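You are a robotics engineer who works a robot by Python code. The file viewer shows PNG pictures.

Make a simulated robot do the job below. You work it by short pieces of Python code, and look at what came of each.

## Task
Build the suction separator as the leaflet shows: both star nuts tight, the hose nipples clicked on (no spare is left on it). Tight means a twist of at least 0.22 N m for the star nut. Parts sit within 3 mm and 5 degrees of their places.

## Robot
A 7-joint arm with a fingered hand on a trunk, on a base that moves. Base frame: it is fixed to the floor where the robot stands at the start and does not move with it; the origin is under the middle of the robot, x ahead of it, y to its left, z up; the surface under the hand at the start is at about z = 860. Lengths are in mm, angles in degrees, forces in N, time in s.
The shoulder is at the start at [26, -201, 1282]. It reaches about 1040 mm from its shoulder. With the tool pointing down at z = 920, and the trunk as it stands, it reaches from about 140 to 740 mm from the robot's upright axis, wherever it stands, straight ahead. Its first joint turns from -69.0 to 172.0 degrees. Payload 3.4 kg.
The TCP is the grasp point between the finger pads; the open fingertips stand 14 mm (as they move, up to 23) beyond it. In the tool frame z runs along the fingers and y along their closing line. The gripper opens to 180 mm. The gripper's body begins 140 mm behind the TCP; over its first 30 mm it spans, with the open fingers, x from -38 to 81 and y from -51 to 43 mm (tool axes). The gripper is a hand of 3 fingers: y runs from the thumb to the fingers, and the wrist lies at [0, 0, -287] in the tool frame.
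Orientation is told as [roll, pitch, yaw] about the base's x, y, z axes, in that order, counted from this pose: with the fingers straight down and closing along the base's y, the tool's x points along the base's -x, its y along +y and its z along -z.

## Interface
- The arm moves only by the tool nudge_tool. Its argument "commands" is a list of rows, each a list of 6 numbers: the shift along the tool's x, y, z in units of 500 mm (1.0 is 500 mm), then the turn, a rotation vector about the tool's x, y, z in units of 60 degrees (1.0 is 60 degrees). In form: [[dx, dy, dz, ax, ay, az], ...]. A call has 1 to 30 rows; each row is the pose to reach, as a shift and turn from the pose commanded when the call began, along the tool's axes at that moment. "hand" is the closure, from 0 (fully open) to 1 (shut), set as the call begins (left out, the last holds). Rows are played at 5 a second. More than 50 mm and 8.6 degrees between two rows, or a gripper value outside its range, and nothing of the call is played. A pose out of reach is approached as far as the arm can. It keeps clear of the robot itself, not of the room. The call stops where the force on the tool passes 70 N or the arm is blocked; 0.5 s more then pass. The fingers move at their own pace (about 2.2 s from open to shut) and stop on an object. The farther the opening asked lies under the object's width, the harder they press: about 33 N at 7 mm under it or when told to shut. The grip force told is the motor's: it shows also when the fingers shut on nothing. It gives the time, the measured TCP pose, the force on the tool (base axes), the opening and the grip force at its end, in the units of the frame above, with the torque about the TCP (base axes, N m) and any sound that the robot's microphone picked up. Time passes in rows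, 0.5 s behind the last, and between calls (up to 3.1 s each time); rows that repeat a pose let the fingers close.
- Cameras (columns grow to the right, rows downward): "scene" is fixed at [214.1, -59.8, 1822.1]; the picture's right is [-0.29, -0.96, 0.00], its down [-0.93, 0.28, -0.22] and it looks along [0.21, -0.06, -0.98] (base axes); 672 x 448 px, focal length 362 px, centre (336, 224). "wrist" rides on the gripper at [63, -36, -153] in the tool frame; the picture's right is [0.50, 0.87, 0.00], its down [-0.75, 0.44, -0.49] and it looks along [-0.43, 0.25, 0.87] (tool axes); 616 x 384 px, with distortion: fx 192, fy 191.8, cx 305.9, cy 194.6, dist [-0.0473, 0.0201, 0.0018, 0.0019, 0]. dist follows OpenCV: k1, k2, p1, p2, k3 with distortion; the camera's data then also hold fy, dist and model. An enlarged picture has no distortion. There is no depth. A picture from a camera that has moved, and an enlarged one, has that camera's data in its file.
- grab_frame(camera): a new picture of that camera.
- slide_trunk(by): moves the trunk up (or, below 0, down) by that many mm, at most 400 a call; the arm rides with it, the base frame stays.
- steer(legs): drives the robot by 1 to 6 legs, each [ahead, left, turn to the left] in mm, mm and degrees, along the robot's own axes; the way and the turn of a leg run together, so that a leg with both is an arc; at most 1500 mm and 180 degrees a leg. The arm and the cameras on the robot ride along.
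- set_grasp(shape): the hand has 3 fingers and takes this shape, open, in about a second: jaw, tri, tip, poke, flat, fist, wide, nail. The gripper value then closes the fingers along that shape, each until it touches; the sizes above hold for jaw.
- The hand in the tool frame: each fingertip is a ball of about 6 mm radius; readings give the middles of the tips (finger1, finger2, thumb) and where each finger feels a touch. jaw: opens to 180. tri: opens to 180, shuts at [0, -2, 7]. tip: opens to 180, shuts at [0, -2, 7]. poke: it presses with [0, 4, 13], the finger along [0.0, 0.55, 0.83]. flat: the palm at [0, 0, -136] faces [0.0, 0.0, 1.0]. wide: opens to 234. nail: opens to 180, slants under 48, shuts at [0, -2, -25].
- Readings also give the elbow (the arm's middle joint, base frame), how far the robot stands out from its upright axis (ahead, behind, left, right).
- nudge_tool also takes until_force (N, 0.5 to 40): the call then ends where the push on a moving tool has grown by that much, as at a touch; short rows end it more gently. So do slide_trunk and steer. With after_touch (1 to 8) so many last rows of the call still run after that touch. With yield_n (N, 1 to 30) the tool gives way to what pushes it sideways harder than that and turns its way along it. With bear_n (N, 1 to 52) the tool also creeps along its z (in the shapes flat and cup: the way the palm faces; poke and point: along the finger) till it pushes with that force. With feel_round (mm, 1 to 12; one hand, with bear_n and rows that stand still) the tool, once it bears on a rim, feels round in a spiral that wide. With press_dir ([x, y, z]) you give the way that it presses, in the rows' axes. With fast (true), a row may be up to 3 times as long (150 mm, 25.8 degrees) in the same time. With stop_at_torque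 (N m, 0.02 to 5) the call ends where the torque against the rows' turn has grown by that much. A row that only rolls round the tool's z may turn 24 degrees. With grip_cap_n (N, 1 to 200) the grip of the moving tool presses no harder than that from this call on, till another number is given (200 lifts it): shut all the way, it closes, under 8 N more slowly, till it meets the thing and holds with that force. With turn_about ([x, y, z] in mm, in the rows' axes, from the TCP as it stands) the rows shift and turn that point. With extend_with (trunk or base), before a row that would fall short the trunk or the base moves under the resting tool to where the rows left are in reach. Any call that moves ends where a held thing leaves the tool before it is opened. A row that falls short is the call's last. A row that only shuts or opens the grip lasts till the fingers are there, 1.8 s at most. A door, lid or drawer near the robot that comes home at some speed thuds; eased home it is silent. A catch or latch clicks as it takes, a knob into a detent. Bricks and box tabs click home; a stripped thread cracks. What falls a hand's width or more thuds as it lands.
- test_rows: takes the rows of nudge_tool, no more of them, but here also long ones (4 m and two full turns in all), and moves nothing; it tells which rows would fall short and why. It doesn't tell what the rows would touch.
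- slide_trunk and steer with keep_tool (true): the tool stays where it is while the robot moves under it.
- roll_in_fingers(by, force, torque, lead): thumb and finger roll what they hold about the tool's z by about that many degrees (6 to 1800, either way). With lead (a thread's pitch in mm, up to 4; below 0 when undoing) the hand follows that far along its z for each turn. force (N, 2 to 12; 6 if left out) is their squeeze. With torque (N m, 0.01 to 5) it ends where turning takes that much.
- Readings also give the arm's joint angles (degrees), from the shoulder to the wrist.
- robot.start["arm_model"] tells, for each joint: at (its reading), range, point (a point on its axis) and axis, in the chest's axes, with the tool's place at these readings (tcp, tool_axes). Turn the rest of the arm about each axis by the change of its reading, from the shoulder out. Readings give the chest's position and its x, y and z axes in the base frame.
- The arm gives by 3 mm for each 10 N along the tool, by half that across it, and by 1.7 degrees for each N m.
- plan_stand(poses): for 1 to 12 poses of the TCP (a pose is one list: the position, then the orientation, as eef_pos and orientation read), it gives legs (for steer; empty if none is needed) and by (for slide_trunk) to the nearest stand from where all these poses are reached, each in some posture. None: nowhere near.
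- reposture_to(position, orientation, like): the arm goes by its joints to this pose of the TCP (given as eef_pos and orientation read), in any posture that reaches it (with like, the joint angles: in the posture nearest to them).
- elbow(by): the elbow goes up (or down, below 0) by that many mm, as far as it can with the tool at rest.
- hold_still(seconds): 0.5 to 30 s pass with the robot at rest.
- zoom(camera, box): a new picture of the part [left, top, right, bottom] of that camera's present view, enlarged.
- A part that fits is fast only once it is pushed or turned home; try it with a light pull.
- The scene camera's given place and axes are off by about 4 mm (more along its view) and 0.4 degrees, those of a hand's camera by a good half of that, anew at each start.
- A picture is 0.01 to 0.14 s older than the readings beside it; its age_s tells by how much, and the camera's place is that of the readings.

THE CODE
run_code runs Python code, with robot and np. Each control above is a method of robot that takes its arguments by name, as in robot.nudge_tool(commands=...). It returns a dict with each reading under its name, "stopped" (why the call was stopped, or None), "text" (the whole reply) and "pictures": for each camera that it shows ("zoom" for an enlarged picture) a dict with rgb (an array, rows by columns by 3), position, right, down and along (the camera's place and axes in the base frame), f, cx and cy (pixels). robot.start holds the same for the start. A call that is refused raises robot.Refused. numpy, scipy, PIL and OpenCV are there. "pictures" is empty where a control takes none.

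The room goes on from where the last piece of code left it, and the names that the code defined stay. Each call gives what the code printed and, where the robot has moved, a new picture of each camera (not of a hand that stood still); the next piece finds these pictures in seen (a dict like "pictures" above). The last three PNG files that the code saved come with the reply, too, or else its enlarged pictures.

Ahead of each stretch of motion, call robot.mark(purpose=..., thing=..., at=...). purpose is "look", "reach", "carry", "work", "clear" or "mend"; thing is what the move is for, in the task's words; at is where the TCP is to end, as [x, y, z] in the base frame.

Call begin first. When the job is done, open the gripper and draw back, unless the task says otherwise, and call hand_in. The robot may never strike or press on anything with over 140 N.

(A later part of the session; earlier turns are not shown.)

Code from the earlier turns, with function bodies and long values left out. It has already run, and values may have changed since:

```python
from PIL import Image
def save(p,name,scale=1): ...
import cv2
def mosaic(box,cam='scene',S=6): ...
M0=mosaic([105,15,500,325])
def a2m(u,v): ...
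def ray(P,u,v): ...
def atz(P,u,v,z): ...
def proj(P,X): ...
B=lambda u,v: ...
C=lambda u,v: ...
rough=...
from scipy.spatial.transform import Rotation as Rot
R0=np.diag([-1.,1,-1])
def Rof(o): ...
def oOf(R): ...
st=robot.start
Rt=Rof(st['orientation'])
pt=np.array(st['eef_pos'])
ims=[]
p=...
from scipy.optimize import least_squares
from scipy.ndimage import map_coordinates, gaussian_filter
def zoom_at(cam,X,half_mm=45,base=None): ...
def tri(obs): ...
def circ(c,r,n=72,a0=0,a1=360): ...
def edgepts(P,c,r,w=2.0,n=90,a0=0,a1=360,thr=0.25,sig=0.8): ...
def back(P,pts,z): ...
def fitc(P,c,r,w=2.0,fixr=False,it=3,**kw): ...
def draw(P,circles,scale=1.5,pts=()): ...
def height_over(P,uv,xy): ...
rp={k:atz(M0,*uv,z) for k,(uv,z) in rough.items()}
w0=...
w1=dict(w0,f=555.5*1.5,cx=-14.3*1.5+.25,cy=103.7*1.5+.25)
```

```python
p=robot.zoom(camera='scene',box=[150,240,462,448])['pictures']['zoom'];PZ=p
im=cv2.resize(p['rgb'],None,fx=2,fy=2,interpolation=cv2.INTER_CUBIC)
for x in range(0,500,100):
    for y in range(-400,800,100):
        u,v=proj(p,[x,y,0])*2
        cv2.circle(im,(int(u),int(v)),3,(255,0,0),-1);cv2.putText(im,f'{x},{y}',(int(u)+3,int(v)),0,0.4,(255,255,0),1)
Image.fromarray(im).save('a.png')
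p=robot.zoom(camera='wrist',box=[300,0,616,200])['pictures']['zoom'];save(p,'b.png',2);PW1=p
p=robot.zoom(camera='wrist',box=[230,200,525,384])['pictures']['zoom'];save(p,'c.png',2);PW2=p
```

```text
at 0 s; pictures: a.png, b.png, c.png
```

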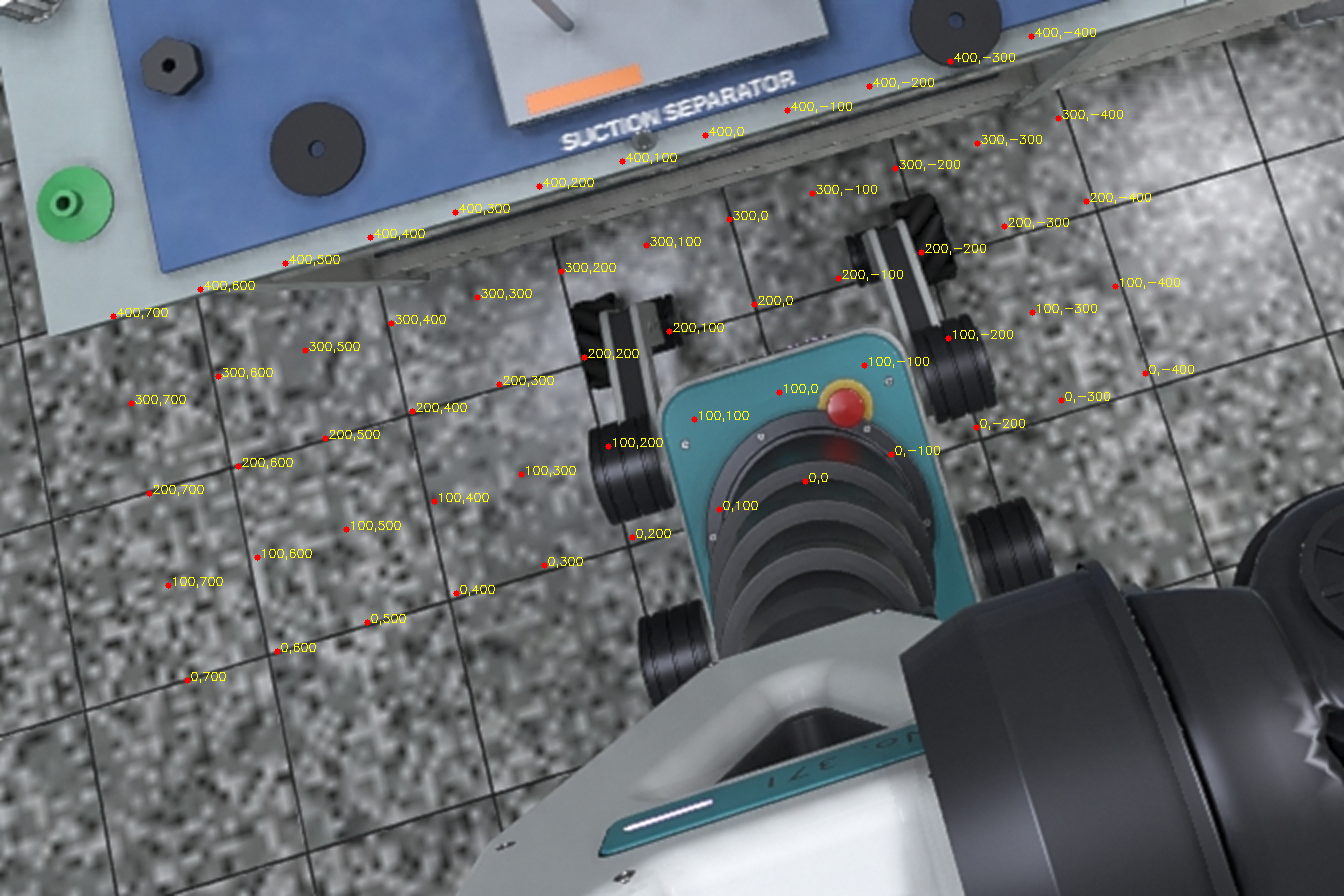

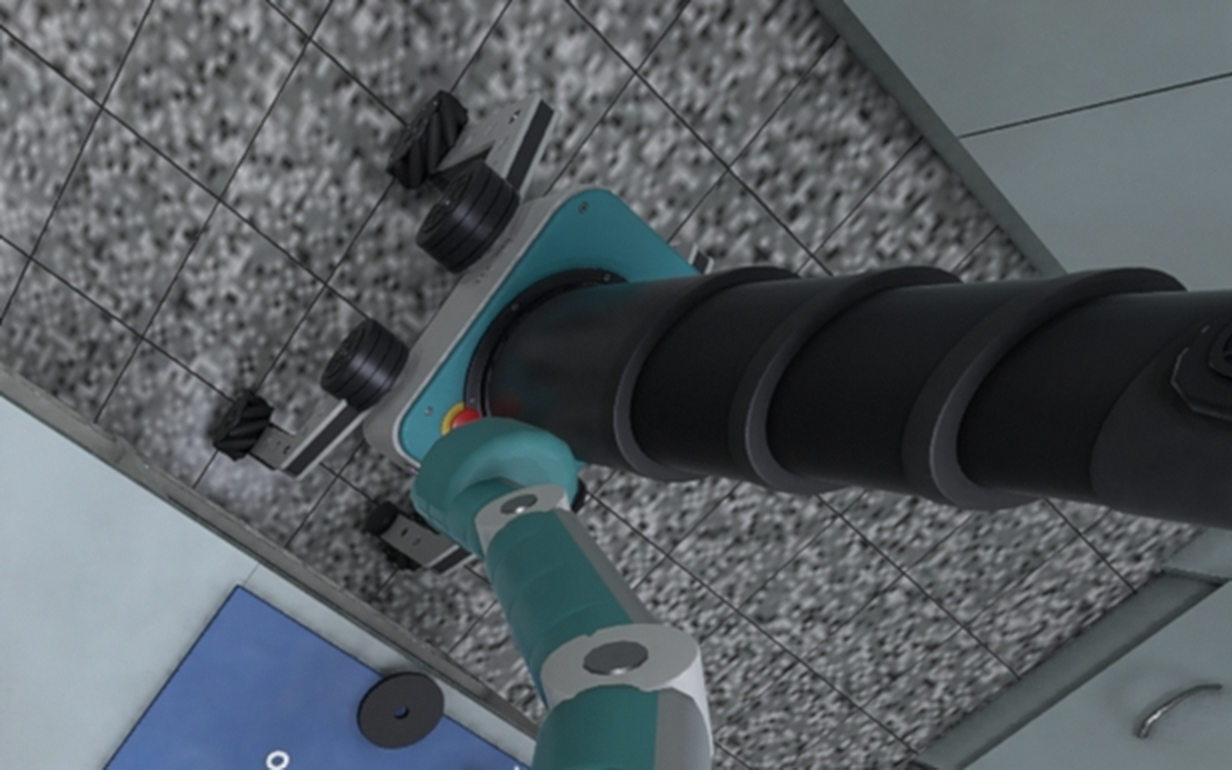

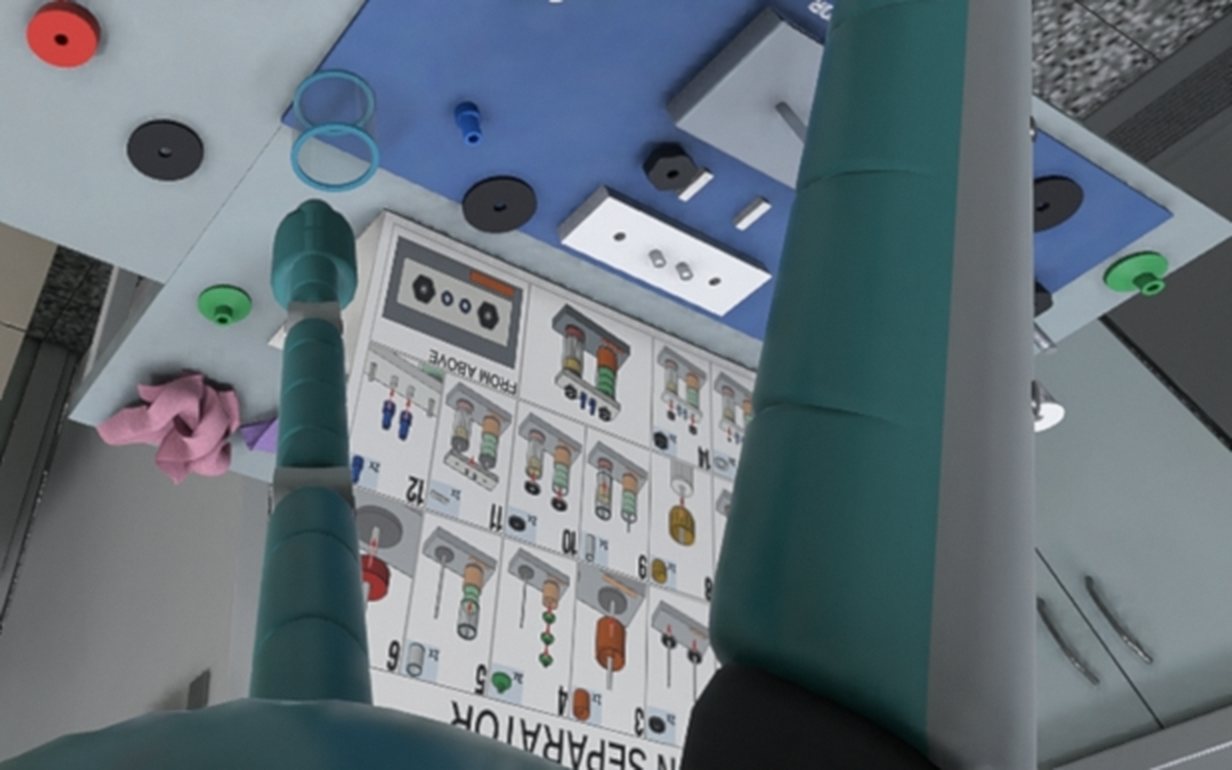

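```python
for nm,uv,y in [('TR',a2m(830,44),-233-1.5),('TL',a2m(97,233),189-1.5)]:
    o,d=ray(M0,*uv);print(nm,o+d*(y-o[1])/d[1])
AM=st['arm_model']
q0=np.array(AM['at']);PTS=np.array(AM['point']);AX=np.array(AM['axis']);AX/=np.linalg.norm(AX,axis=1)[:,None];RNG=np.array(AM['range'])
TA=np.array(AM['tool_axes']).T
def fk(q):
    R=np.eye(3);t=np.zeros(3);js=[]
    for i in range(7):
        js.append(R@PTS[i]+t)
        Ri=Rot.from_rotvec(AX[i]*np.radians(q[i]-q0[i])).as_matrix()
        t=R@(PTS[i]-Ri@PTS[i])+t;R=R@Ri
    return R@np.array(AM['tcp'])+t,R@TA,np.array(js)
S=dict(st)
def pose(r=None):
    r=r or S;return np.array(r['eef_pos'],float),Rof(r['orientation'])
def rows_for(ps,Rs,p0=None,Rb=None):
    if p0 is None:p0,Rb=pose()
    return [list(map(float,np.r_[Rb.T@(p-p0)/500,Rot.from_matrix(Rb.T@R).as_rotvec(degrees=True)/60])) for p,R in zip(ps,Rs)]
def test(p,o=(0,0,0),via=()):
    return robot.test_rows(commands=rows_for([np.array(v,float) for v in via]+[np.array(p,float)],[Rof(o)]*(1+len(via))))['text']
for k in ['gaskRR','red','greenR','greenM','gaskL','greenL','filter','nutL']:
    X=rp[k];print(k,test([X[0],X[1],875],via=[[X[0],X[1],1000]]))
print(test([398,33,1100]))
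```

```text
TR [ 796.21969375 -234.5        1113.09501813]
TL [ 786.78830995  187.5        1126.72251801]
gaskRR every row is in reach
fingertips at the last pose, as now bent (base frame): [[585.0, -359.0, 869.0], [751.0, -359.0, 870.0], [668.0, -503.0, 869.0]]
red every row is in reach
fingertips at the last pose, as now bent (base frame): [[520.0, -462.0, 869.0], [686.0, -462.0, 870.0], [604.0, -606.0, 869.0]]
greenR would fall short: row 1, 2 (row 1: the arm is stretched; short by 25.0 mm and 0.0 degrees; the last pose is in reach with the trunk moved by -150.0 mm; with extend_with the robot looks for a place from which the rows are in reach)
fingertips at the last pose, as now bent (base frame): [[717.0, -243.0, 870.0], [883.0, -242.0, 870.0], [801.0, -386.0, 870.0]]
greenM every row is in reach
fingertips at the last pose, as now bent (base frame): [[446.0, 251.0, 869.0], [612.0, 252.0, 869.0], [530.0, 108.0, 869.0]]
gaskL would fall short: row 1, 2 (row 1: joint 2, 4 at its end (1 is at the shoulder); short by 487.0 mm and 0.0 degrees; another posture of the arm reaches the last pose; with extend_with the robot looks for a place from which the rows are in reach)
fingertips at the last pose, as now bent (base frame): [[289.0, 249.0, 868.0], [455.0, 249.0, 869.0], [373.0, 105.0, 868.0]]
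greenL would fall short: row 1, 2 (row 1: joint 2, 4 at its end (1 is at the shoulder); short by 609.0 mm and 0.0 degrees; the last pose is in reach with the trunk moved by -50.0 mm; with extend_with the robot looks for a place from which the rows are in reach)
fingertips at the last pose, as now bent (base frame): [[300.0, 398.0, 868.0], [466.0, 398.0, 869.0], [384.0, 254.0, 868.0]]
filter would fall short: row 1, 2 (row 1: joint 2 at its end (1 is at the shoulder); short by 37.0 mm and 0.0 degrees; no clear posture reaches the last pose from here; it does with the base 71.0 mm ahead and 71.0 to the left; it does with the tool turned by [11.0, -11.0, 0.0] degrees about the base axes; with extend_with the robot looks for a place from which the rows are in reach)
fingertips at the last pose, as now bent (base frame): [[441.0, 402.0, 869.0], [607.0, 402.0, 869.0], [525.0, 258.0, 869.0]]
nutL would fall short: row 1, 2 (row 1: joint 1, 2 at its end (1 is at the shoulder); short by 311.0 mm and 0.0 degrees; another posture of the arm reaches the last pose; with extend_with the robot looks for a place from which the rows are in reach)
fingertips at the last pose, as now bent (base frame): [[363.0, 321.0, 868.0], [529.0, 322.0, 869.0], [446.0, 178.0, 869.0]]
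would fall short: row 1 (row 1: joint 1, 2 at its end (1 is at the shoulder); short by 55.0 mm and 0.0 degrees; another posture of the arm reaches the last pose; with extend_with the robot looks for a place from which the rows are in reach)
fingertips at the last pose, as now bent (base frame): [[314.0, 82.0, 1093.0], [480.0, 82.0, 1094.0], [397.0, -62.0, 1094.0]]
at 0 s; pictures: scene, wrist
```

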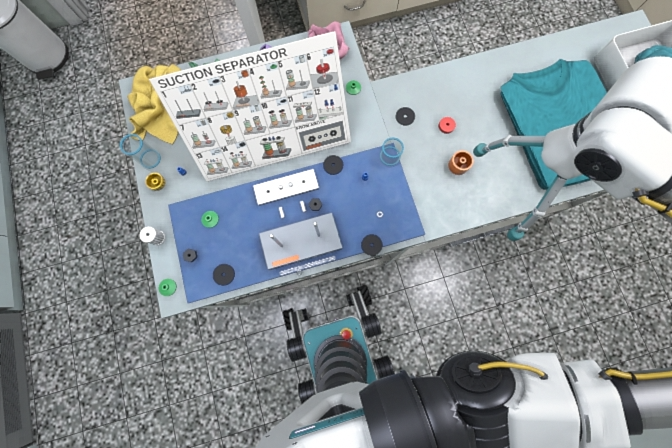

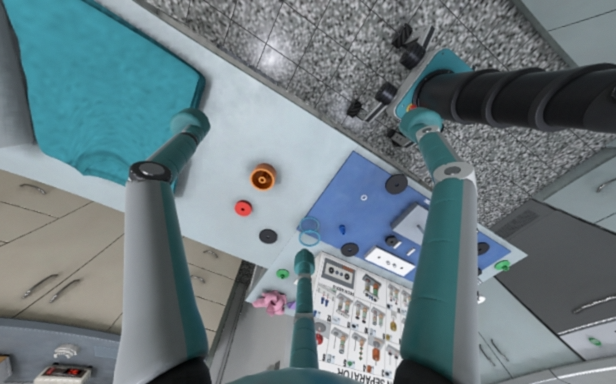

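```python
def chest(r=None):
    r=r or S;return np.array(r['chest position'],float),np.array(r['chest axes'],float).T
def ik(p,R,qi,ch=None,w=0.02,elbow_z=None):
    cp,cR=ch or chest()
    pl=cR.T@(np.array(p,float)-cp);Rl=cR.T@R
    def f(q):
        a,b,js=fk(q)
        e=[a-pl,Rot.from_matrix(Rl.T@b).as_rotvec(degrees=True)*5,w*(q-qi)]
        if elbow_z is not None:e.append([0.1*((cR@js[3]+cp)[2]-elbow_z)])
        return np.concatenate(e)
    s=least_squares(f,np.clip(qi,RNG[:,0]+.01,RNG[:,1]-.01),bounds=(RNG[:,0],RNG[:,1]),max_nfev=60)
    a,b,js=fk(s.x)
    return s.x,np.linalg.norm(a-pl),(cR@js.T).T+cp
cp,cR=chest()
print(cR@fk(q0)[0]+cp)
for dy in (0,100,250,400):
  for dz in (0,):
    print('stand',dy,dz)
    for p in ([398,33,1090],[398,33,890],[398,-67,1090],[398,-67,890]):
        out=[]
        for ez in (1150,1250,1350,1450,1550):
            q,e,js=ik(p,Rof([0,0,0]),np.array([60,70,0,110,90,-90,-50.]),ch=(cp+[0,dy,dz],cR),elbow_z=ez,w=0.002)
            out.append(f'{q.round(0).astype(int).tolist()} e{e:.0f} el{js[3].round(0).astype(int).tolist()}')
        print(p);print('   '+'\n   '.join(out))
```

```text
[ 322.76744 -454.10358 1157.24522]
stand 0 0
[398, 33, 1090]
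   [80, 20, -63, 127, 96, -115, 16] e1 el[394, -303, 1223]
   [84, 21, -67, 127, 98, -110, 16] e0 el[395, -313, 1250]
   [101, 25, -83, 127, 104, -93, 13] e0 el[382, -334, 1350]
   [120, 23, -100, 126, 112, -76, 8] e0 el[351, -325, 1450]
   [139, 15, -118, 125, 126, -58, -2] e0 el[294, -274, 1550]
[398, 33, 890]
   [70, 25, -87, 126, 70, -96, 10] e0 el[365, -333, 1150]
   [87, 24, -105, 127, 78, -79, 14] e0 el[390, -328, 1250]
   [104, 18, -121, 127, 84, -61, 17] e0 el[395, -293, 1350]
   [121, 5, -136, 127, 93, -40, 18] e0 el[373, -214, 1450]
   [134, -14, -147, 126, 116, -17, 5] e1 el[314, -91, 1514]
[398, -67, 1090]
   [78, 35, -58, 135, 100, -115, 9] e1 el[353, -399, 1221]
   [83, 37, -63, 135, 101, -110, 8] e0 el[350, -410, 1250]
   [103, 41, -84, 135, 106, -93, 5] e0 el[331, -428, 1350]
   [124, 38, -106, 134, 112, -76, 0] e0 el[300, -414, 1450]
   [144, 28, -127, 133, 124, -58, -10] e0 el[255, -358, 1550]
[398, -67, 890]
   [66, 40, -83, 134, 69, -96, 2] e0 el[313, -424, 1150]
   [87, 40, -105, 134, 75, -80, 6] e0 el[341, -424, 1250]
   [106, 33, -126, 135, 79, -62, 10] e0 el[356, -390, 1350]
   [122, 19, -144, 135, 84, -40, 14] e0 el[356, -311, 1450]
   [125, 15, -147, 135, 86, -35, 14] e1 el[352, -287, 1469]
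stand 100 0
[398, 33, 1090]
   [78, 35, -58, 135, 100, -115, 9] e1 el[353, -299, 1221]
   [83, 37, -63, 135, 101, -110, 8] e0 el[350, -310, 1250]
   [103, 41, -84, 135, 106, -93, 5] e0 el[331, -328, 1350]
   [124, 38, -106, 134, 112, -76, 0] e0 el[300, -314, 1450]
   [144, 28, -127, 133, 124, -58, -10] e0 el[255, -258, 1550]
[398, 33, 890]
   [66, 40, -83, 134, 69, -96, 2] e0 el[313, -324, 1150]
   [87, 40, -105, 134, 75, -80, 6] e0 el[341, -324, 1250]
   [106, 33, -126, 135, 79, -62, 10] e0 el[356, -290, 1350]
   [122, 19, -144, 135, 84, -40, 14] e0 el[356, -211, 1450]
   [125, 15, -147, 135, 86, -35, 14] e1 el[352, -187, 1469]
[398, -67, 1090]
   [73, 50, -51, 139, 102, -115, -3] e1 el[285, -381, 1219]
   [80, 53, -59, 139, 103, -110, -4] e0 el[279, -392, 1250]
   [108, 57, -89, 138, 107, -93, -8] e0 el[254, -405, 1350]
   [135, 51, -119, 138, 113, -76, -13] e0 el[227, -385, 1450]
   [153, 38, -141, 137, 123, -58, -22] e0 el[195, -321, 1550]
[398, -67, 890]
   [57, 55, -73, 138, 69, -96, -11] e0 el[237, -397, 1150]
   [86, 56, -105, 138, 73, -80, -6] e0 el[265, -403, 1250]
   [110, 49, -133, 138, 77, -62, -2] e0 el[291, -374, 1350]
   [122, 39, -147, 138, 79, -49, 1] e0 el[305, -332, 1415]
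   [122, 39, -147, 138, 80, -49, 1] e1 el[306, -330, 1417]
stand 250 0
[398, 33, 1090]
   [70, 58, -46, 139, 102, -115, -10] e1 el[245, -264, 1219]
   [78, 61, -56, 139, 103, -110, -11] e0 el[237, -273, 1250]
   [112, 64, -94, 139, 107, -93, -15] e0 el[211, -283, 1350]
   [143, 57, -129, 138, 113, -76, -20] e0 el[186, -259, 1450]
   [157, 44, -147, 138, 121, -61, -27] e0 el[168, -207, 1533]
[398, 33, 890]
   [49, 61, -64, 138, 69, -96, -18] e0 el[195, -273, 1150]
   [84, 64, -103, 138, 73, -80, -14] e0 el[222, -283, 1250]
   [114, 56, -137, 139, 77, -62, -9] e0 el[251, -257, 1350]
   [122, 50, -147, 138, 78, -55, -8] e1 el[264, -236, 1389]
   [122, 50, -147, 138, 79, -55, -8] e2 el[265, -234, 1391]
[398, -67, 1090]
   [57, 70, -33, 136, 100, -115, -27] e1 el[165, -307, 1220]
   [68, 74, -45, 136, 102, -110, -28] e0 el[156, -314, 1250]
   [132, 76, -116, 136, 106, -93, -32] e0 el[129, -317, 1350]
   [158, 67, -147, 135, 111, -81, -35] e0 el[116, -298, 1424]
   [158, 66, -147, 135, 111, -80, -35] e2 el[118, -296, 1428]
[398, -67, 890]
   [26, 69, -38, 135, 69, -96, -35] e0 el[117, -303, 1150]
   [77, 77, -95, 135, 75, -80, -30] e0 el[139, -319, 1250]
   [123, 70, -147, 136, 78, -64, -27] e0 el[169, -306, 1339]
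   [123, 69, -147, 135, 79, -64, -27] e1 el[170, -305, 1340]
   [123, 69, -147, 135, 79, -64, -27] e2 el[172, -304, 1342]
stand 400 0
[398, 33, 1090]
   [47, 74, -22, 133, 99, -115, -36] e1 el[130, -168, 1221]
   [58, 78, -36, 133, 100, -110, -37] e0 el[121, -174, 1250]
   [150, 79, -135, 133, 106, -93, -40] e0 el[95, -175, 1350]
   [160, 76, -147, 132, 107, -89, -41] e1 el[93, -170, 1376]
   [159, 75, -147, 132, 107, -89, -41] e3 el[95, -168, 1380]
[398, 33, 890]
   [13, 70, -22, 132, 70, -96, -43] e0 el[85, -160, 1150]
   [67, 82, -84, 132, 76, -79, -39] e0 el[105, -178, 1250]
   [125, 77, -147, 132, 79, -68, -36] e0 el[126, -173, 1316]
   [125, 77, -147, 132, 79, -68, -36] e1 el[128, -172, 1318]
   [125, 76, -147, 132, 80, -68, -36] e2 el[131, -171, 1319]
[398, -67, 1090]
   [21, 79, 3, 124, 94, -115, -53] e1 el[81, -179, 1223]
   [22, 83, 0, 124, 96, -110, -54] e0 el[72, -183, 1250]
   [10, 100, 2, 124, 104, -93, -57] e0 el[49, -180, 1350]
   [5, 116, -4, 123, 112, -76, -62] e0 el[46, -148, 1450]
   [-2, 136, -10, 122, 127, -58, -72] e0 el[74, -74, 1550]
[398, -67, 890]
   [-5, 70, 1, 123, 71, -96, -59] e0 el[44, -164, 1150]
   [-1, 87, -13, 123, 79, -79, -55] e0 el[57, -185, 1250]
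   [130, 88, -147, 123, 81, -75, -54] e1 el[65, -185, 1278]
   [-28, 124, -10, 123, 97, -39, -54] e0 el[157, -123, 1450]
   [-38, 147, -16, 122, 127, -18, -72] e0 el[249, -18, 1510]
at 0 s; pictures: none, as the robot has not moved
```

```python
for z in (880,960):
  for x in (760,775,790,805,820,840,860,900):
    print(z,x,test([x,-205,z]).split('\n')[0][:260])
```

```text
880 760 every row is in reach
880 775 every row is in reach
880 790 would fall short: row 1 (row 1: the arm is stretched; short by 19.0 mm and 0.0 degrees; the last pose is in reach with the trunk moved by -100.0 mm; with extend_with the robot looks for a place from which the rows are in reach)
880 805 would fall short: row 1 (row 1: the arm is stretched; short by 37.0 mm and 0.0 degrees; the last pose is in reach with the trunk moved by -150.0 mm; with extend_with the robot looks for a place from which the rows are in reach)
880 820 would fall short: row 1 (row 1: the arm is stretched; short by 55.0 mm and 0.0 degrees; the last pose is in reach with the trunk moved by -200.0 mm; with extend_with the robot looks for a place from which the rows are in reach)
880 840 would fall short: row 1 (row 1: the arm is stretched; short by 78.0 mm and 0.0 degrees; the last pose is in reach with the trunk moved by -250.0 mm; with extend_with the robot looks for a place from which the rows are in reach)
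880 860 would fall short: row 1 (row 1: the arm is stretched; short by 101.0 mm and 0.0 degrees; the last pose is in reach with the trunk moved by -300.0 mm; with extend_with the robot looks for a place from which the rows are in reach)
880 900 would fall short: row 1 (row 1: the arm is stretched; short by 146.0 mm and 0.0 degrees; no clear posture reaches the last pose from here; it does with the base 100.0 mm ahead and 0.0 to the left and the trunk moved by -300.0; with extend_with the robot looks 
960 760 every row is in reach
960 775 every row is in reach
960 790 would fall short: row 1 (row 1: the arm is stretched; short by 11.0 mm and 0.0 degrees; the last pose is in reach with the trunk moved by -50.0 mm; with extend_with the robot looks for a place from which the rows are in reach)
960 805 would fall short: row 1 (row 1: the arm is stretched; short by 28.0 mm and 0.0 degrees; the last pose is in reach with the trunk moved by -150.0 mm; with extend_with the robot looks for a place from which the rows are in reach)
960 820 would fall short: row 1 (row 1: the arm is stretched; short by 46.0 mm and 0.0 degrees; the last pose is in reach with the trunk moved by -200.0 mm; with extend_with the robot looks for a place from which the rows are in reach)
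960 840 would fall short: row 1 (row 1: the arm is stretched; short by 69.0 mm and 0.0 degrees; the last pose is in reach with the trunk moved by -300.0 mm; with extend_with the robot looks for a place from which the rows are in reach)
960 860 would fall short: row 1 (row 1: the arm is stretched; short by 92.0 mm and 0.0 degrees; no clear posture reaches the last pose from here; it does with the base 100.0 mm ahead and 0.0 to the left and the trunk moved by -300.0; it does with the tool turned by [0
960 900 would fall short: row 1 (row 1: the arm is stretched; short by 138.0 mm and 0.0 degrees; no clear posture reaches the last pose from here; it does with the base 200.0 mm ahead and 0.0 to the left; with extend_with the robot looks for a place from which the row
at 0 s; pictures: scene, wrist
```

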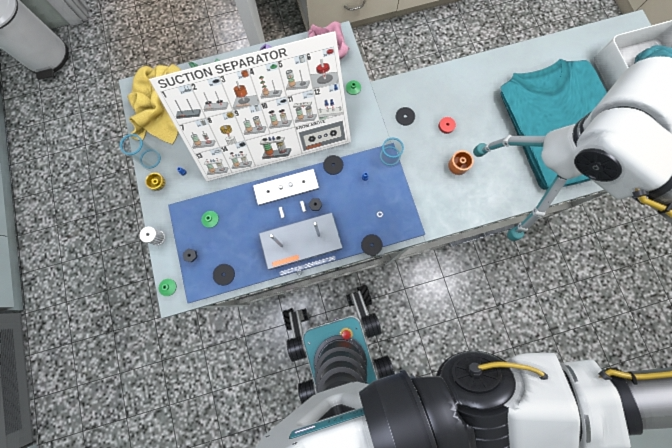

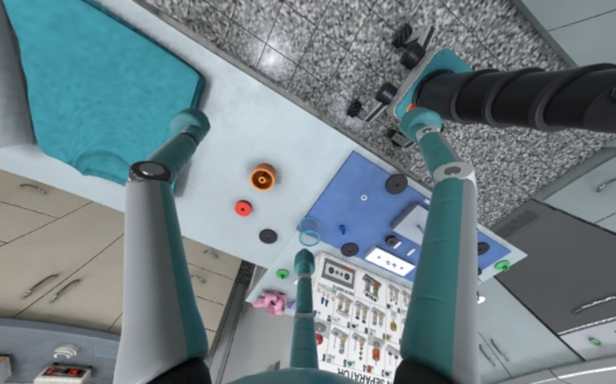

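```python
tgt=[663,-405,1010]
for ez in (1200,1250,1300,1350):
    q,e,js=ik(tgt,Rof([0,0,0]),np.array([80,50,-80,80,90,-90,-30.]),elbow_z=ez,w=0.002)
    print(q.round(0),e.round(1),js[3].round(0))
    for s in np.linspace(0,1,7):
        a,b,js=fk(q0+s*(q-q0));print('    ',(cR@a+cp).round(0),oOf(cR@b).round(0),(cR@js[3]+cp).round(0))
```

```text
[  71.   44.  -53.   75.   69. -108.  -67.] 0.0 [ 311. -450. 1200.]
     [ 323. -454. 1157.] [-0.  0.  0.] [ -27. -561. 1409.]
     [ 384. -483. 1139.] [ 5. -4. -3.] [  10. -582. 1345.]
     [ 443. -500. 1109.] [ 8. -6. -5.] [  60. -586. 1288.]
     [ 503. -499. 1074.] [10. -6. -5.] [ 121. -574. 1243.]
     [ 560. -481. 1040.] [ 9. -4. -5.] [ 186. -546. 1212.]
     [ 615. -447. 1017.] [ 6. -2. -3.] [ 251. -504. 1198.]
     [ 663. -405. 1010.] [-0. -0. -0.] [ 311. -450. 1200.]
[ 83.  48. -74.  75.  82. -98. -64.] 0.0 [ 303. -469. 1250.]
     [ 323. -454. 1157.] [-0.  0.  0.] [ -27. -561. 1409.]
     [ 377. -476. 1130.] [ 7. -3. -4.] [   5. -581. 1346.]
     [ 433. -484. 1092.] [12. -4. -6.] [  53. -586. 1293.]
     [ 492. -476. 1053.] [14. -3. -6.] [ 113. -577. 1255.]
     [ 551. -455. 1021.] [13. -1. -5.] [ 179. -553. 1234.]
     [ 608. -429. 1004.] [ 8. -0. -3.] [ 244. -516. 1233.]
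     [ 663. -405. 1010.] [-0. -0. -0.] [ 303. -469. 1250.]
[ 96.  49. -95.  76.  93. -89. -64.] 0.0 [ 301. -472. 1300.]
     [ 323. -454. 1157.] [-0.  0.  0.] [ -27. -561. 1409.]
     [ 373. -466. 1119.] [10. -2. -4.] [   3. -581. 1344.]
     [ 429. -462. 1074.] [16. -1. -6.] [  52. -586. 1292.]
     [ 487. -444. 1032.] [19.  0. -6.] [ 114. -577. 1260.]
     [ 546. -421. 1001.] [17.  1. -4.] [ 182. -553. 1251.]
     [ 604. -404.  990.] [11.  2. -2.] [ 247. -518. 1265.]
     [ 663. -405. 1010.] [-0. -0. -0.] [ 301. -472. 1300.]
[ 108.   47. -116.   75.  105.  -80.  -66.] 0.0 [ 303. -462. 1350.]
     [ 323. -454. 1157.] [-0.  0.  0.] [ -27. -561. 1409.]
     [ 371. -453. 1108.] [13. -1. -4.] [   3. -582. 1339.]
     [ 427. -432. 1055.] [21.  1. -6.] [  57. -586. 1287.]
     [ 485. -400. 1010.] [25.  3. -4.] [ 125. -574. 1261.]
     [ 542. -374.  978.] [22.  4. -2.] [ 196. -548. 1264.]
     [ 600. -372.  973.] [13.  4. -0.] [ 259. -509. 1296.]
     [ 663. -405. 1010.] [-0. -0. -0.] [ 303. -462. 1350.]
at 0 s; pictures: none, as the robot has not moved
```

```python
LOG=[]
def upd(r,show=True):
    global S
    S=dict(r);LOG.append({k:v for k,v in r.items() if k!='pictures'})
    if show: print(r['text'])
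    return r
robot.mark(purpose='reach',thing='black gasket disc',at=[663,-405,875])
r=upd(robot.reposture_to(position=[663,-405,1010],orientation=[0,0,0],like=[83,48,-74,75,82,-98,-64]))
```

```text
t: 4.0
eef_pos: [663.4, -403.7, 1011.8]
orientation: [0.1, 0.2, -0.2]
contact_force: [-0.8, 0.6, 0.3]
torque: [-0.01, 0.01, 0.0]
finger_gap: 180.0
grip_force: 0.0
shape: jaw
fingertips: [[83.3, 48.0, 7.0], [-82.7, 48.7, 7.3], [-0.5, -96.3, 6.8]]
joint angles: [82.5, 48.8, -72.9, 76.9, 81.9, -98.9, -63.2]
elbow: [300.4, -469.1, 1249.9]
trunk travel left (down, up): [-388.0, 154.0]
robot x, y, heading: [-0.9, -0.9, 0.0]
stands out: [755.0, 256.0, 238.0, 554.0]
chest position: [10.6, -6.9, 1283.5]
chest axes: [[0.9998, 0.0001, -0.0218], [0.0, 1.0, 0.0052], [0.0218, -0.0052, 0.9997]]
at 4 s; pictures: scene, wrist
```

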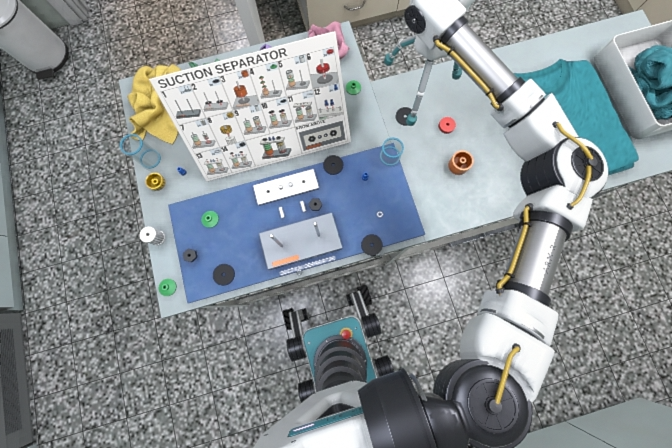

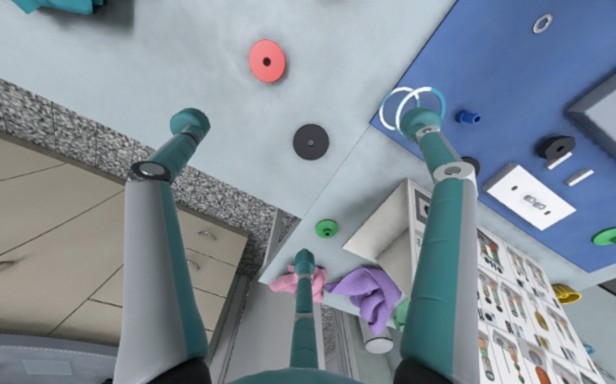

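```python
# features: name -> [centre, radius]
FE={}
def addf(n,uv,z,r): FE[n]=[atz(M0,*uv,z),r]
addf('red',C(956,355),877,4.6);addf('orange',C(1047,571),897,4.4);addf('greenR',C(392,117),882,4.4);addf('greenM',B(618,618),884,4.4);addf('greenL',B(358,1032),882,4.4)
addf('nipR',C(464,654),892,3.8);addf('nipL',B(443,323),890,3.8);addf('washR',C(549,895),864,8);addf('plateHR',C(92,700),874,4.6);addf('plateHL',B(978,459),874,4.6)
addf('filter',B(256,716),908,4.6);addf('yellow',B(301,398),884,4.4);addf('nutR',C(162,834),877,4);addf('nutL',B(505,841),877,4)
addf('rodL',B(998,725),1030,3.2);addf('rodR',C(161,950),1030,3.2);addf('tubeS',C(628,495),918,28);addf('tubeL',B(157,176),957,28)
addf('gaskRR',C(702,306),866,4.6);addf('gaskB',C(269,597),868,4.6);addf('gaskF',C(501,1078),868,4.6);addf('gaskL',B(712,957),868,4.6);addf('washF',B(1166,947),864,8)
def crop(P,X,half):
    u,v=proj(P,X);d=(X-P['position'])@P['along'];h=int(half*P['f']/d)+2
    x0,y0=int(u)-h,int(v)-h
    M=np.float32([[1,0,-x0],[0,1,-y0]])
    Q=dict(P);Q['rgb']=cv2.warpAffine(P['rgb'],M,(2*h,2*h));Q['cx']=P['cx']-x0;Q['cy']=P['cy']-y0;return Q
def tile(items,size=240,cols=6,name='t.png'):
    T=[]
    for Q,circles,label in items:
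        im=draw(Q,circles,scale=size/Q['rgb'].shape[0]);im=cv2.resize(im,(size,size));cv2.putText(im,label,(3,14),0,0.5,(255,255,0),1);T.append(im)
    while len(T)%cols:T.append(np.zeros_like(T[0]))
    Image.fromarray(np.vstack([np.hstack(T[i:i+cols]) for i in range(0,len(T),cols)])).save(name)
items=[];SC={}
for n,(c,r) in FE.items():
    Q=crop(M0,c,r*1.5+6)
    c2,r2,qq=fitc(Q,c,r,w=1.5);SC[n]=(c2,r2,qq)
    items.append((Q,[(c2,r2)],f'{n} {r2:.2f} {qq:.2f}'))
tile(items)
```

```text
at 4 s; pictures: t.png
```

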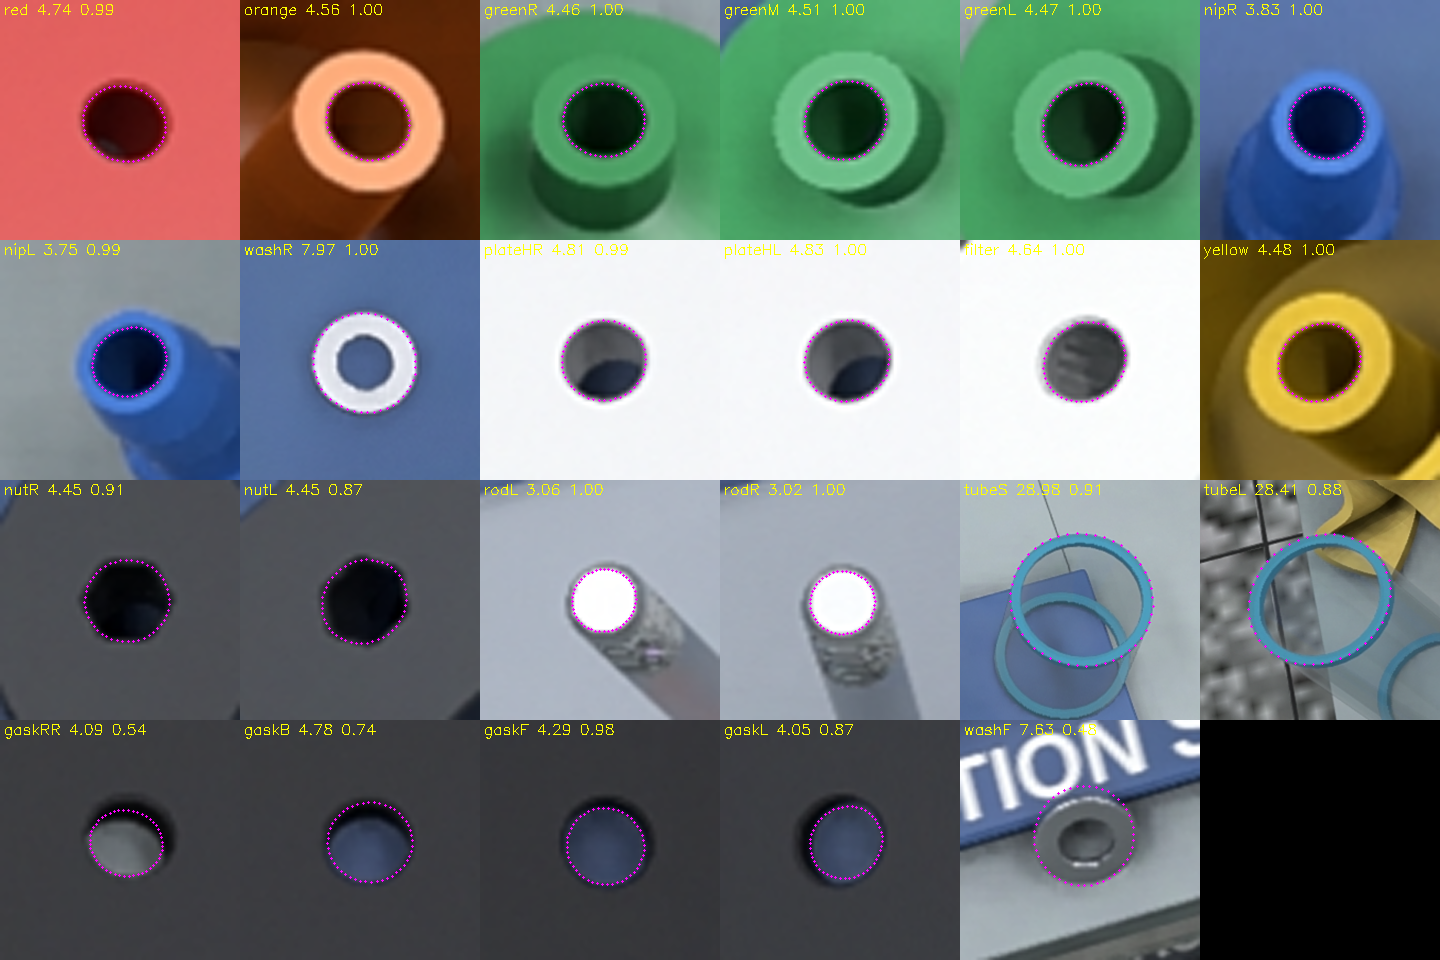

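```python
def camR(P):
    R=np.stack([P['right'],P['down'],P['along']],1).astype(float);U,_,Vt=np.linalg.svd(R);return U@Vt
CAL={'wrist':np.zeros(6),'scene':np.zeros(6)}
def corr(P,cam,extra=None,cal=None):
    x=(cal or CAL)[cam].copy()
    if extra is not None:x=x+extra
    raw=P.get('raw') or (np.array(P['position'],float),camR(P))
    R=raw[1]@Rot.from_rotvec(np.radians(x[3:])).as_matrix()
    Q=dict(P);Q['raw']=raw;Q['position']=raw[0]+raw[1]@x[:3];Q['right'],Q['down'],Q['along']=R.T
    return Q
def search(P,c,r,rad=8,step=0.6):
    im=P['rgb'].astype(np.float32)
    ims=[gaussian_filter(im[...,k],1.0) for k in range(3)]
    g=np.arange(-rad,rad+.01,step);D=np.stack(np.meshgrid(g,g,[0.]),-1).reshape(-1,3)
    dr=min(0.9,r*0.25)
    a=proj(P,circ(c,r-dr,24)[None]+D[:,None]);b=proj(P,circ(c,r+dr,24)[None]+D[:,None])
    df=np.stack([map_coordinates(i,[a[...,1],a[...,0]],order=1,mode='nearest')-map_coordinates(i,[b[...,1],b[...,0]],order=1,mode='nearest') for i in ims],-1)
    m=df.mean(1);m/=np.linalg.norm(m,axis=1,keepdims=True)+1e-6
    s=(df*m[:,None]).sum(-1);s=(np.sign(s)*np.sqrt(np.abs(s))).mean(1)
    return c+D[s.argmax()]
VIEWS={};OBS=[]
def addobs(vid,cam,P,n,c):
    raw=P.get('raw') or (np.array(P['position'],float),camR(P))
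    VIEWS[vid]=(cam,raw)
    u,v=proj(P,c)
    OBS[:]=[o for o in OBS if not(o[0]==vid and o[1]==n)]
    OBS.append((vid,n,np.array([(u-P['cx'])/P['f'],(v-P['cy'])/P['f']])))
for n,(c,r,qq) in SC.items():
    FE[n]=[c,r]
    if not n.startswith('gask') and n!='washF': addobs('s0','scene',M0,n,c)
PEND={}
def look(vid,names,cam='wrist',rad=8,P0=None,name='t.png'):
    base=corr(seen[cam],cam) if P0 is None else None
    items=[];PEND[vid]={}
    for n in names:
        c,r=FE[n]
        if P0 is None:
            uv=proj(base,c);H,W=base['rgb'].shape[:2]
            if not(3<uv[0]<W-3 and 3<uv[1]<H-3) or (c-base['position'])@base['along']<20:continue
            P=corr(zoom_at(cam,c,r+rad+6,base=base),cam)
        else:P=corr(P0,cam)
        uv=proj(P,c);H,W=P['rgb'].shape[:2]
        if not(0<uv[0]<W and 0<uv[1]<H):continue
        Q=crop(P,c,r*1.3+rad+5)
        try:
            c1=search(Q,c,r,rad=rad);c2,r2,qq=fitc(Q,c1,r,w=1.0)
        except Exception as e: continue
        PEND[vid][n]=(cam,Q,c2,r2,qq)
        items.append((Q,[(c2,r2)],f'{n} {r2:.2f} {qq:.2f}'));print(vid,n,(c2-c).round(2),round(r2,2),round(qq,2))
    if items:tile(items,name=name)
    return items
def accept(vid,names=None,skip=()):
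    for n,(cam,Q,c2,r2,qq) in PEND[vid].items():
        if (names is None or n in names) and n not in skip: addobs(vid,cam,Q,n,c2)
it=look('w1',[n for n in FE if not n.startswith('gask')],rad=10)
def loadP(f,meta):
    P=dict(meta);P['rgb']=np.array(Image.open(f).convert('RGB'));return P
Pw0=loadP('w0.png',w0);Pw1=loadP('w1.png',w1)
i0=look('w0a',['red','orange','tubeS','nipR','washR'],P0=Pw0,rad=12,name='u.png')
i0+=look('w0b',['plateHR','plateHL','nutR','greenL'],P0=Pw1,rad=16,name='u.png')
i0+=look('w0c',['greenR'],P0=PW2,rad=14,name='u.png')
tile(i0,name='u.png')
```

```text
w1 red [-2.86 11.79  0.  ] 5.12 0.62
w1 greenR [-5.49  7.19  0.  ] 4.5 1.0
w1 nipR [ 6.56 -8.83  0.  ] 3.61 0.38
w1 nipL [-1.87  6.28  0.  ] 3.65 0.28
w1 washR [-5.23 11.34  0.  ] 7.25 0.33
w1 plateHR [-3.47  9.42  0.  ] 4.7 0.52
w1 plateHL [-8.41 -0.44  0.  ] 5.32 0.67
w1 yellow [-0.48 -3.23  0.  ] 4.38 0.79
w1 nutR [9.81 8.39 0.  ] 4.23 0.3
w1 tubeS [-8.27 -5.61  0.  ] 28.94 0.3
w1 tubeL [-3.92  7.82  0.  ] 28.4 0.21
w0a red [-5.    8.76  0.  ] 4.45 0.94
w0a orange [-1.9  11.25  0.  ] 4.38 0.98
w0a tubeS [-2.62 12.53  0.  ] 28.33 0.37
w0a nipR [-1.35 11.48  0.  ] 3.55 0.91
w0a washR [-1.49 10.68  0.  ] 7.97 0.98
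w0b plateHR [-0.87 13.11  0.  ] 4.37 0.78
w0b plateHL [-0.92 13.39  0.  ] 4.48 0.6
w0b nutR [-1.16 13.65  0.  ] 3.75 0.82
w0b greenL [-3.36 -3.42  0.  ] 4.14 0.52
w0c greenR [-6.81  5.18  0.  ] 3.97 0.22
at 4 s; pictures: t.png, u.png
```

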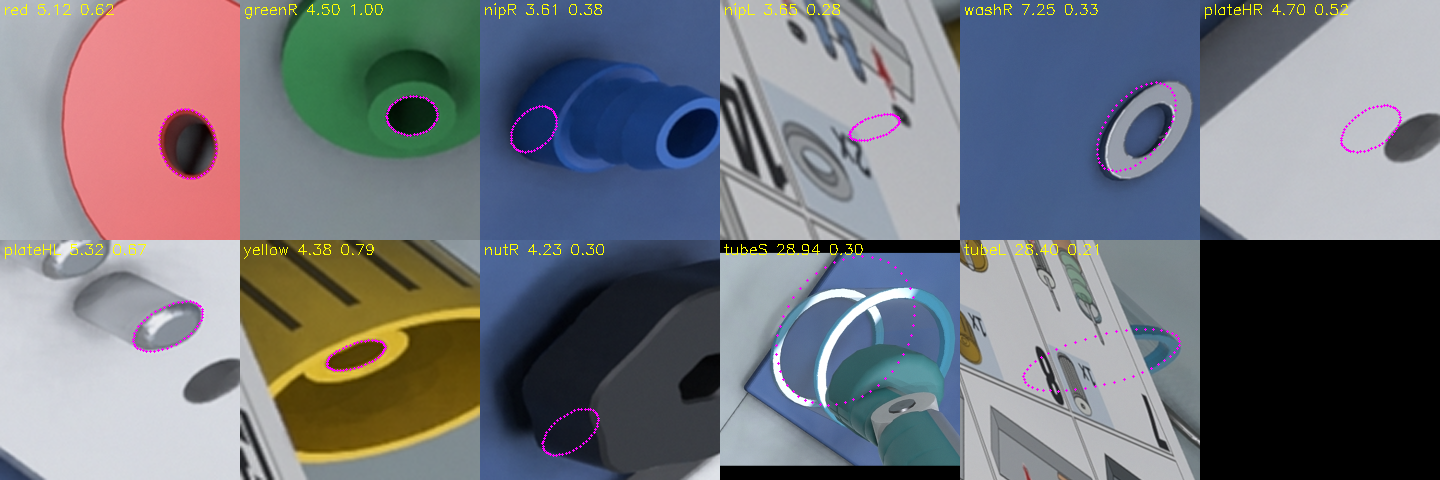

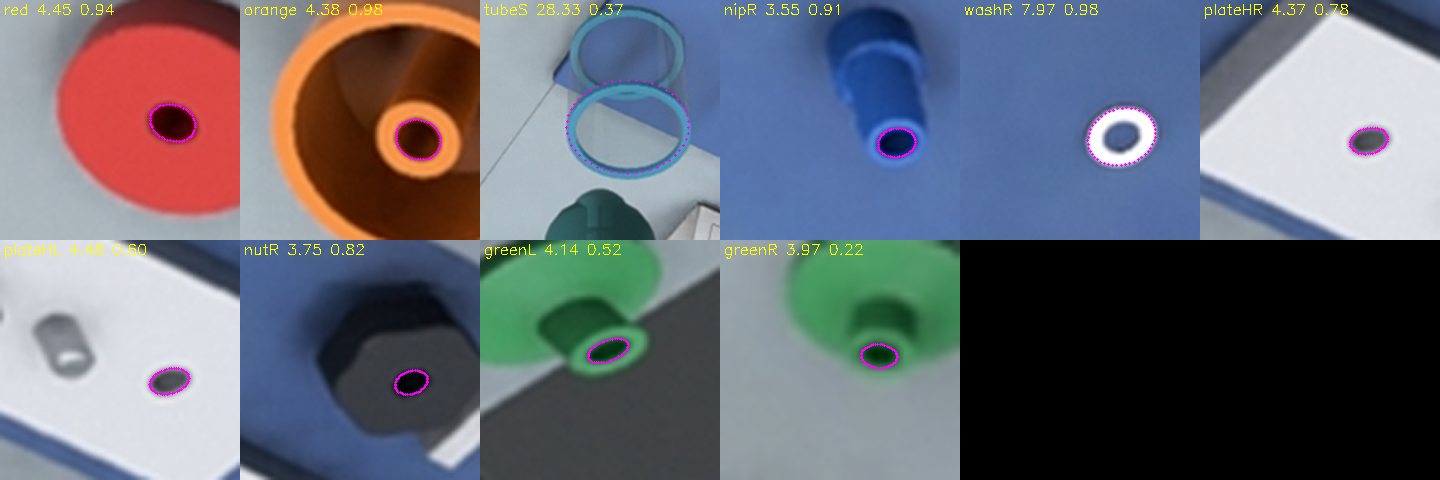

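```python
for k in ['w0a','w0b','w0c']:
    for n,(cam,Q,c2,r2,qq) in PEND[k].items():
        if n!='tubeS': addobs('w0',cam,Q,n,c2)
accept('w1',['red','greenR','yellow'])
VX={};EXTRA=[];VSIG={}
def BA(verbose=True,sp=0.25,sa=0.06):
    names=sorted({o[1] for o in OBS});vids=[v for v in VIEWS if VIEWS[v][0]=='wrist' and any(o[0]==v for o in OBS)]
    ni={n:i for i,n in enumerate(names)};vi={v:i for i,v in enumerate(vids)}
    x0=np.concatenate([CAL['scene'],CAL['wrist']]+[VX.get(v,np.zeros(6)) for v in vids]+[FE[n][0] for n in names])
    z0=np.array([FE[n][0][2] for n in names])
    off=12+6*len(vids)
    allv=list(VIEWS);ai={v:i for i,v in enumerate(allv)}
    ov=np.array([ai[o[0]] for o in OBS]);on=np.array([ni[o[1]] for o in OBS]);oxy=np.array([o[2] for o in OBS])
    RP=np.array([VIEWS[v][1][0] for v in allv]);RR=np.array([VIEWS[v][1][1] for v in allv])
    sig=np.array([0.00025 if VIEWS[o[0]][0]=='scene' else 0.0006 for o in OBS])
    vs=np.array([VSIG.get(v,[sp]*3+[sa]*3) for v in vids]).ravel()
    def res(x):
        E=np.array([x[:6] if VIEWS[v][0]=='scene' else x[6:12]+(x[12+6*vi[v]:18+6*vi[v]] if v in vi else 0) for v in allv])
        R=RR@Rot.from_rotvec(np.radians(E[:,3:])).as_matrix();p=RP+np.einsum('nij,nj->ni',RR,E[:,:3])
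        X=x[off:].reshape(-1,3)
        d=np.einsum('nji,nj->ni',R[ov],X[on]-p[ov])
        return (d[:,:2]/d[:,2:]-oxy),d[:,2],X
    def f(x):
        e,dd,X=res(x)
        s=np.hypot(sig,0.06/dd)
        e=e/s[:,None];nn=np.linalg.norm(e,axis=1,keepdims=True);e=e/np.sqrt(np.sqrt(1+(nn/2.5)**2))
        ex=[np.atleast_1d(g({n:X[i] for n,i in ni.items()},x[6:12])) for g in EXTRA]
        return np.concatenate([e.ravel(),x[:6]/np.array([4,4,6,.4,.4,.4]),x[6:12]/np.array([2.3,2.3,3,.25,.25,.25]),x[12:off]/vs,(X[:,2]-z0)/50]+ex)
    s=least_squares(f,x0,method='lm')
    x=s.x;CAL['scene']=x[:6];CAL['wrist']=x[6:12]
    cov=np.linalg.inv(s.jac.T@s.jac);sd=np.sqrt(np.diag(cov))
    for v in vids:VX[v]=x[12+6*vi[v]:18+6*vi[v]]
    e,dd,X=res(x)
    for n in names:FE[n][0]=X[ni[n]].copy()
    if verbose:
        print('cost',round(s.cost,1),'nobs',len(OBS));print('scene',x[:6].round(2),sd[:6].round(2));print('wrist',x[6:12].round(2),sd[6:12].round(2))
        for v in vids[-6:]:print(v,VX[v].round(2))
        for n in names:
            if verbose is True or n in verbose:
                i=ni[n];print(n,X[i].round(2),sd[off+3*i:off+3*i+3].round(2),(np.linalg.norm(e,axis=1)*dd)[on==i].round(2))
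BA()
it=look('w1',['red','greenR','nipR','washR','plateHR','plateHL','nutR','yellow','greenM','rodR'],rad=6)
```

```text
cost 4.4 nobs 30
scene [ 1.55  0.86  0.74 -0.34 -0.5  -0.29] [3.08 2.89 3.45 0.18 0.19 0.14]
wrist [ 0.16  0.59  0.22  0.08  0.15 -0.25] [2.11 2.15 2.67 0.14 0.15 0.17]
w0 [ 0.08  0.02  0.02 -0.01  0.03  0.02]
w1 [-0.08 -0.01 -0.02  0.01 -0.03 -0.04]
filter [516.91 362.63 908.  ] [16.92 23.49 50.  ] [0.]
greenL [377.68 360.69 874.62] [2.69 3.82 4.51] [0.08 0.2 ]
greenM [522.74 210.81 884.  ] [16.77 14.85 50.  ] [0.]
greenR [ 794.9  -279.89  876.81] [2.5  2.5  2.97] [0.07 0.37 0.1 ]
nipL [678.7  256.03 890.  ] [25.21 17.33 50.  ] [0.]
nipR [ 515.85 -227.2   896.12] [2.34 2.52 2.98] [0.02 0.04]
nutL [440.77 282.   877.  ] [12.4 18.5 50. ] [0.]
nutR [477.96 -74.49 883.05] [2.38 2.65 3.25] [0.05 0.1 ]
orange [ 476.88 -490.03  900.  ] [2.42 2.55 2.8 ] [0.01 0.01]
plateHL [550.    39.35 878.96] [2.45 2.78 3.51] [0.03 0.07]
plateHR [549.24 -60.95 879.24] [2.4  2.64 3.29] [0.   0.01]
red [ 598.89 -499.42  873.14] [2.41 2.52 2.77] [0.08 0.1  0.01]
rodL [ 394.08   41.74 1030.  ] [11.7   7.02 50.  ] [0.]
rodR [ 393.37  -59.39 1030.  ] [11.63  2.49 50.  ] [0.]
tubeL [747.43 339.23 957.  ] [31.13 23.42 50.  ] [0.]
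tubeS [ 559.43 -316.    918.  ] [19.33 14.35 50.  ] [0.]
washR [ 404.56 -234.51  867.55] [2.37 2.63 2.99] [0.13 0.2 ]
yellow [668.48 331.27 876.92] [2.88 3.27 3.91] [0.07 0.09]
w1 red [-0.1   0.39  0.  ] 5.25 0.87
w1 greenR [0.01 0.28 0.  ] 4.57 1.0
w1 nipR [-0.46  1.13  0.  ] 3.93 1.0
w1 washR [-0.48  1.17  0.  ] 7.89 1.0
w1 plateHR [-0.32  1.6   0.  ] 4.86 1.0
w1 plateHL [-0.28  1.79  0.  ] 4.81 0.99
w1 nutR [-0.46  1.44  0.  ] 4.06 0.82
w1 yellow [0.4  1.64 0.  ] 4.53 0.74
at 4 s; pictures: t.png
```

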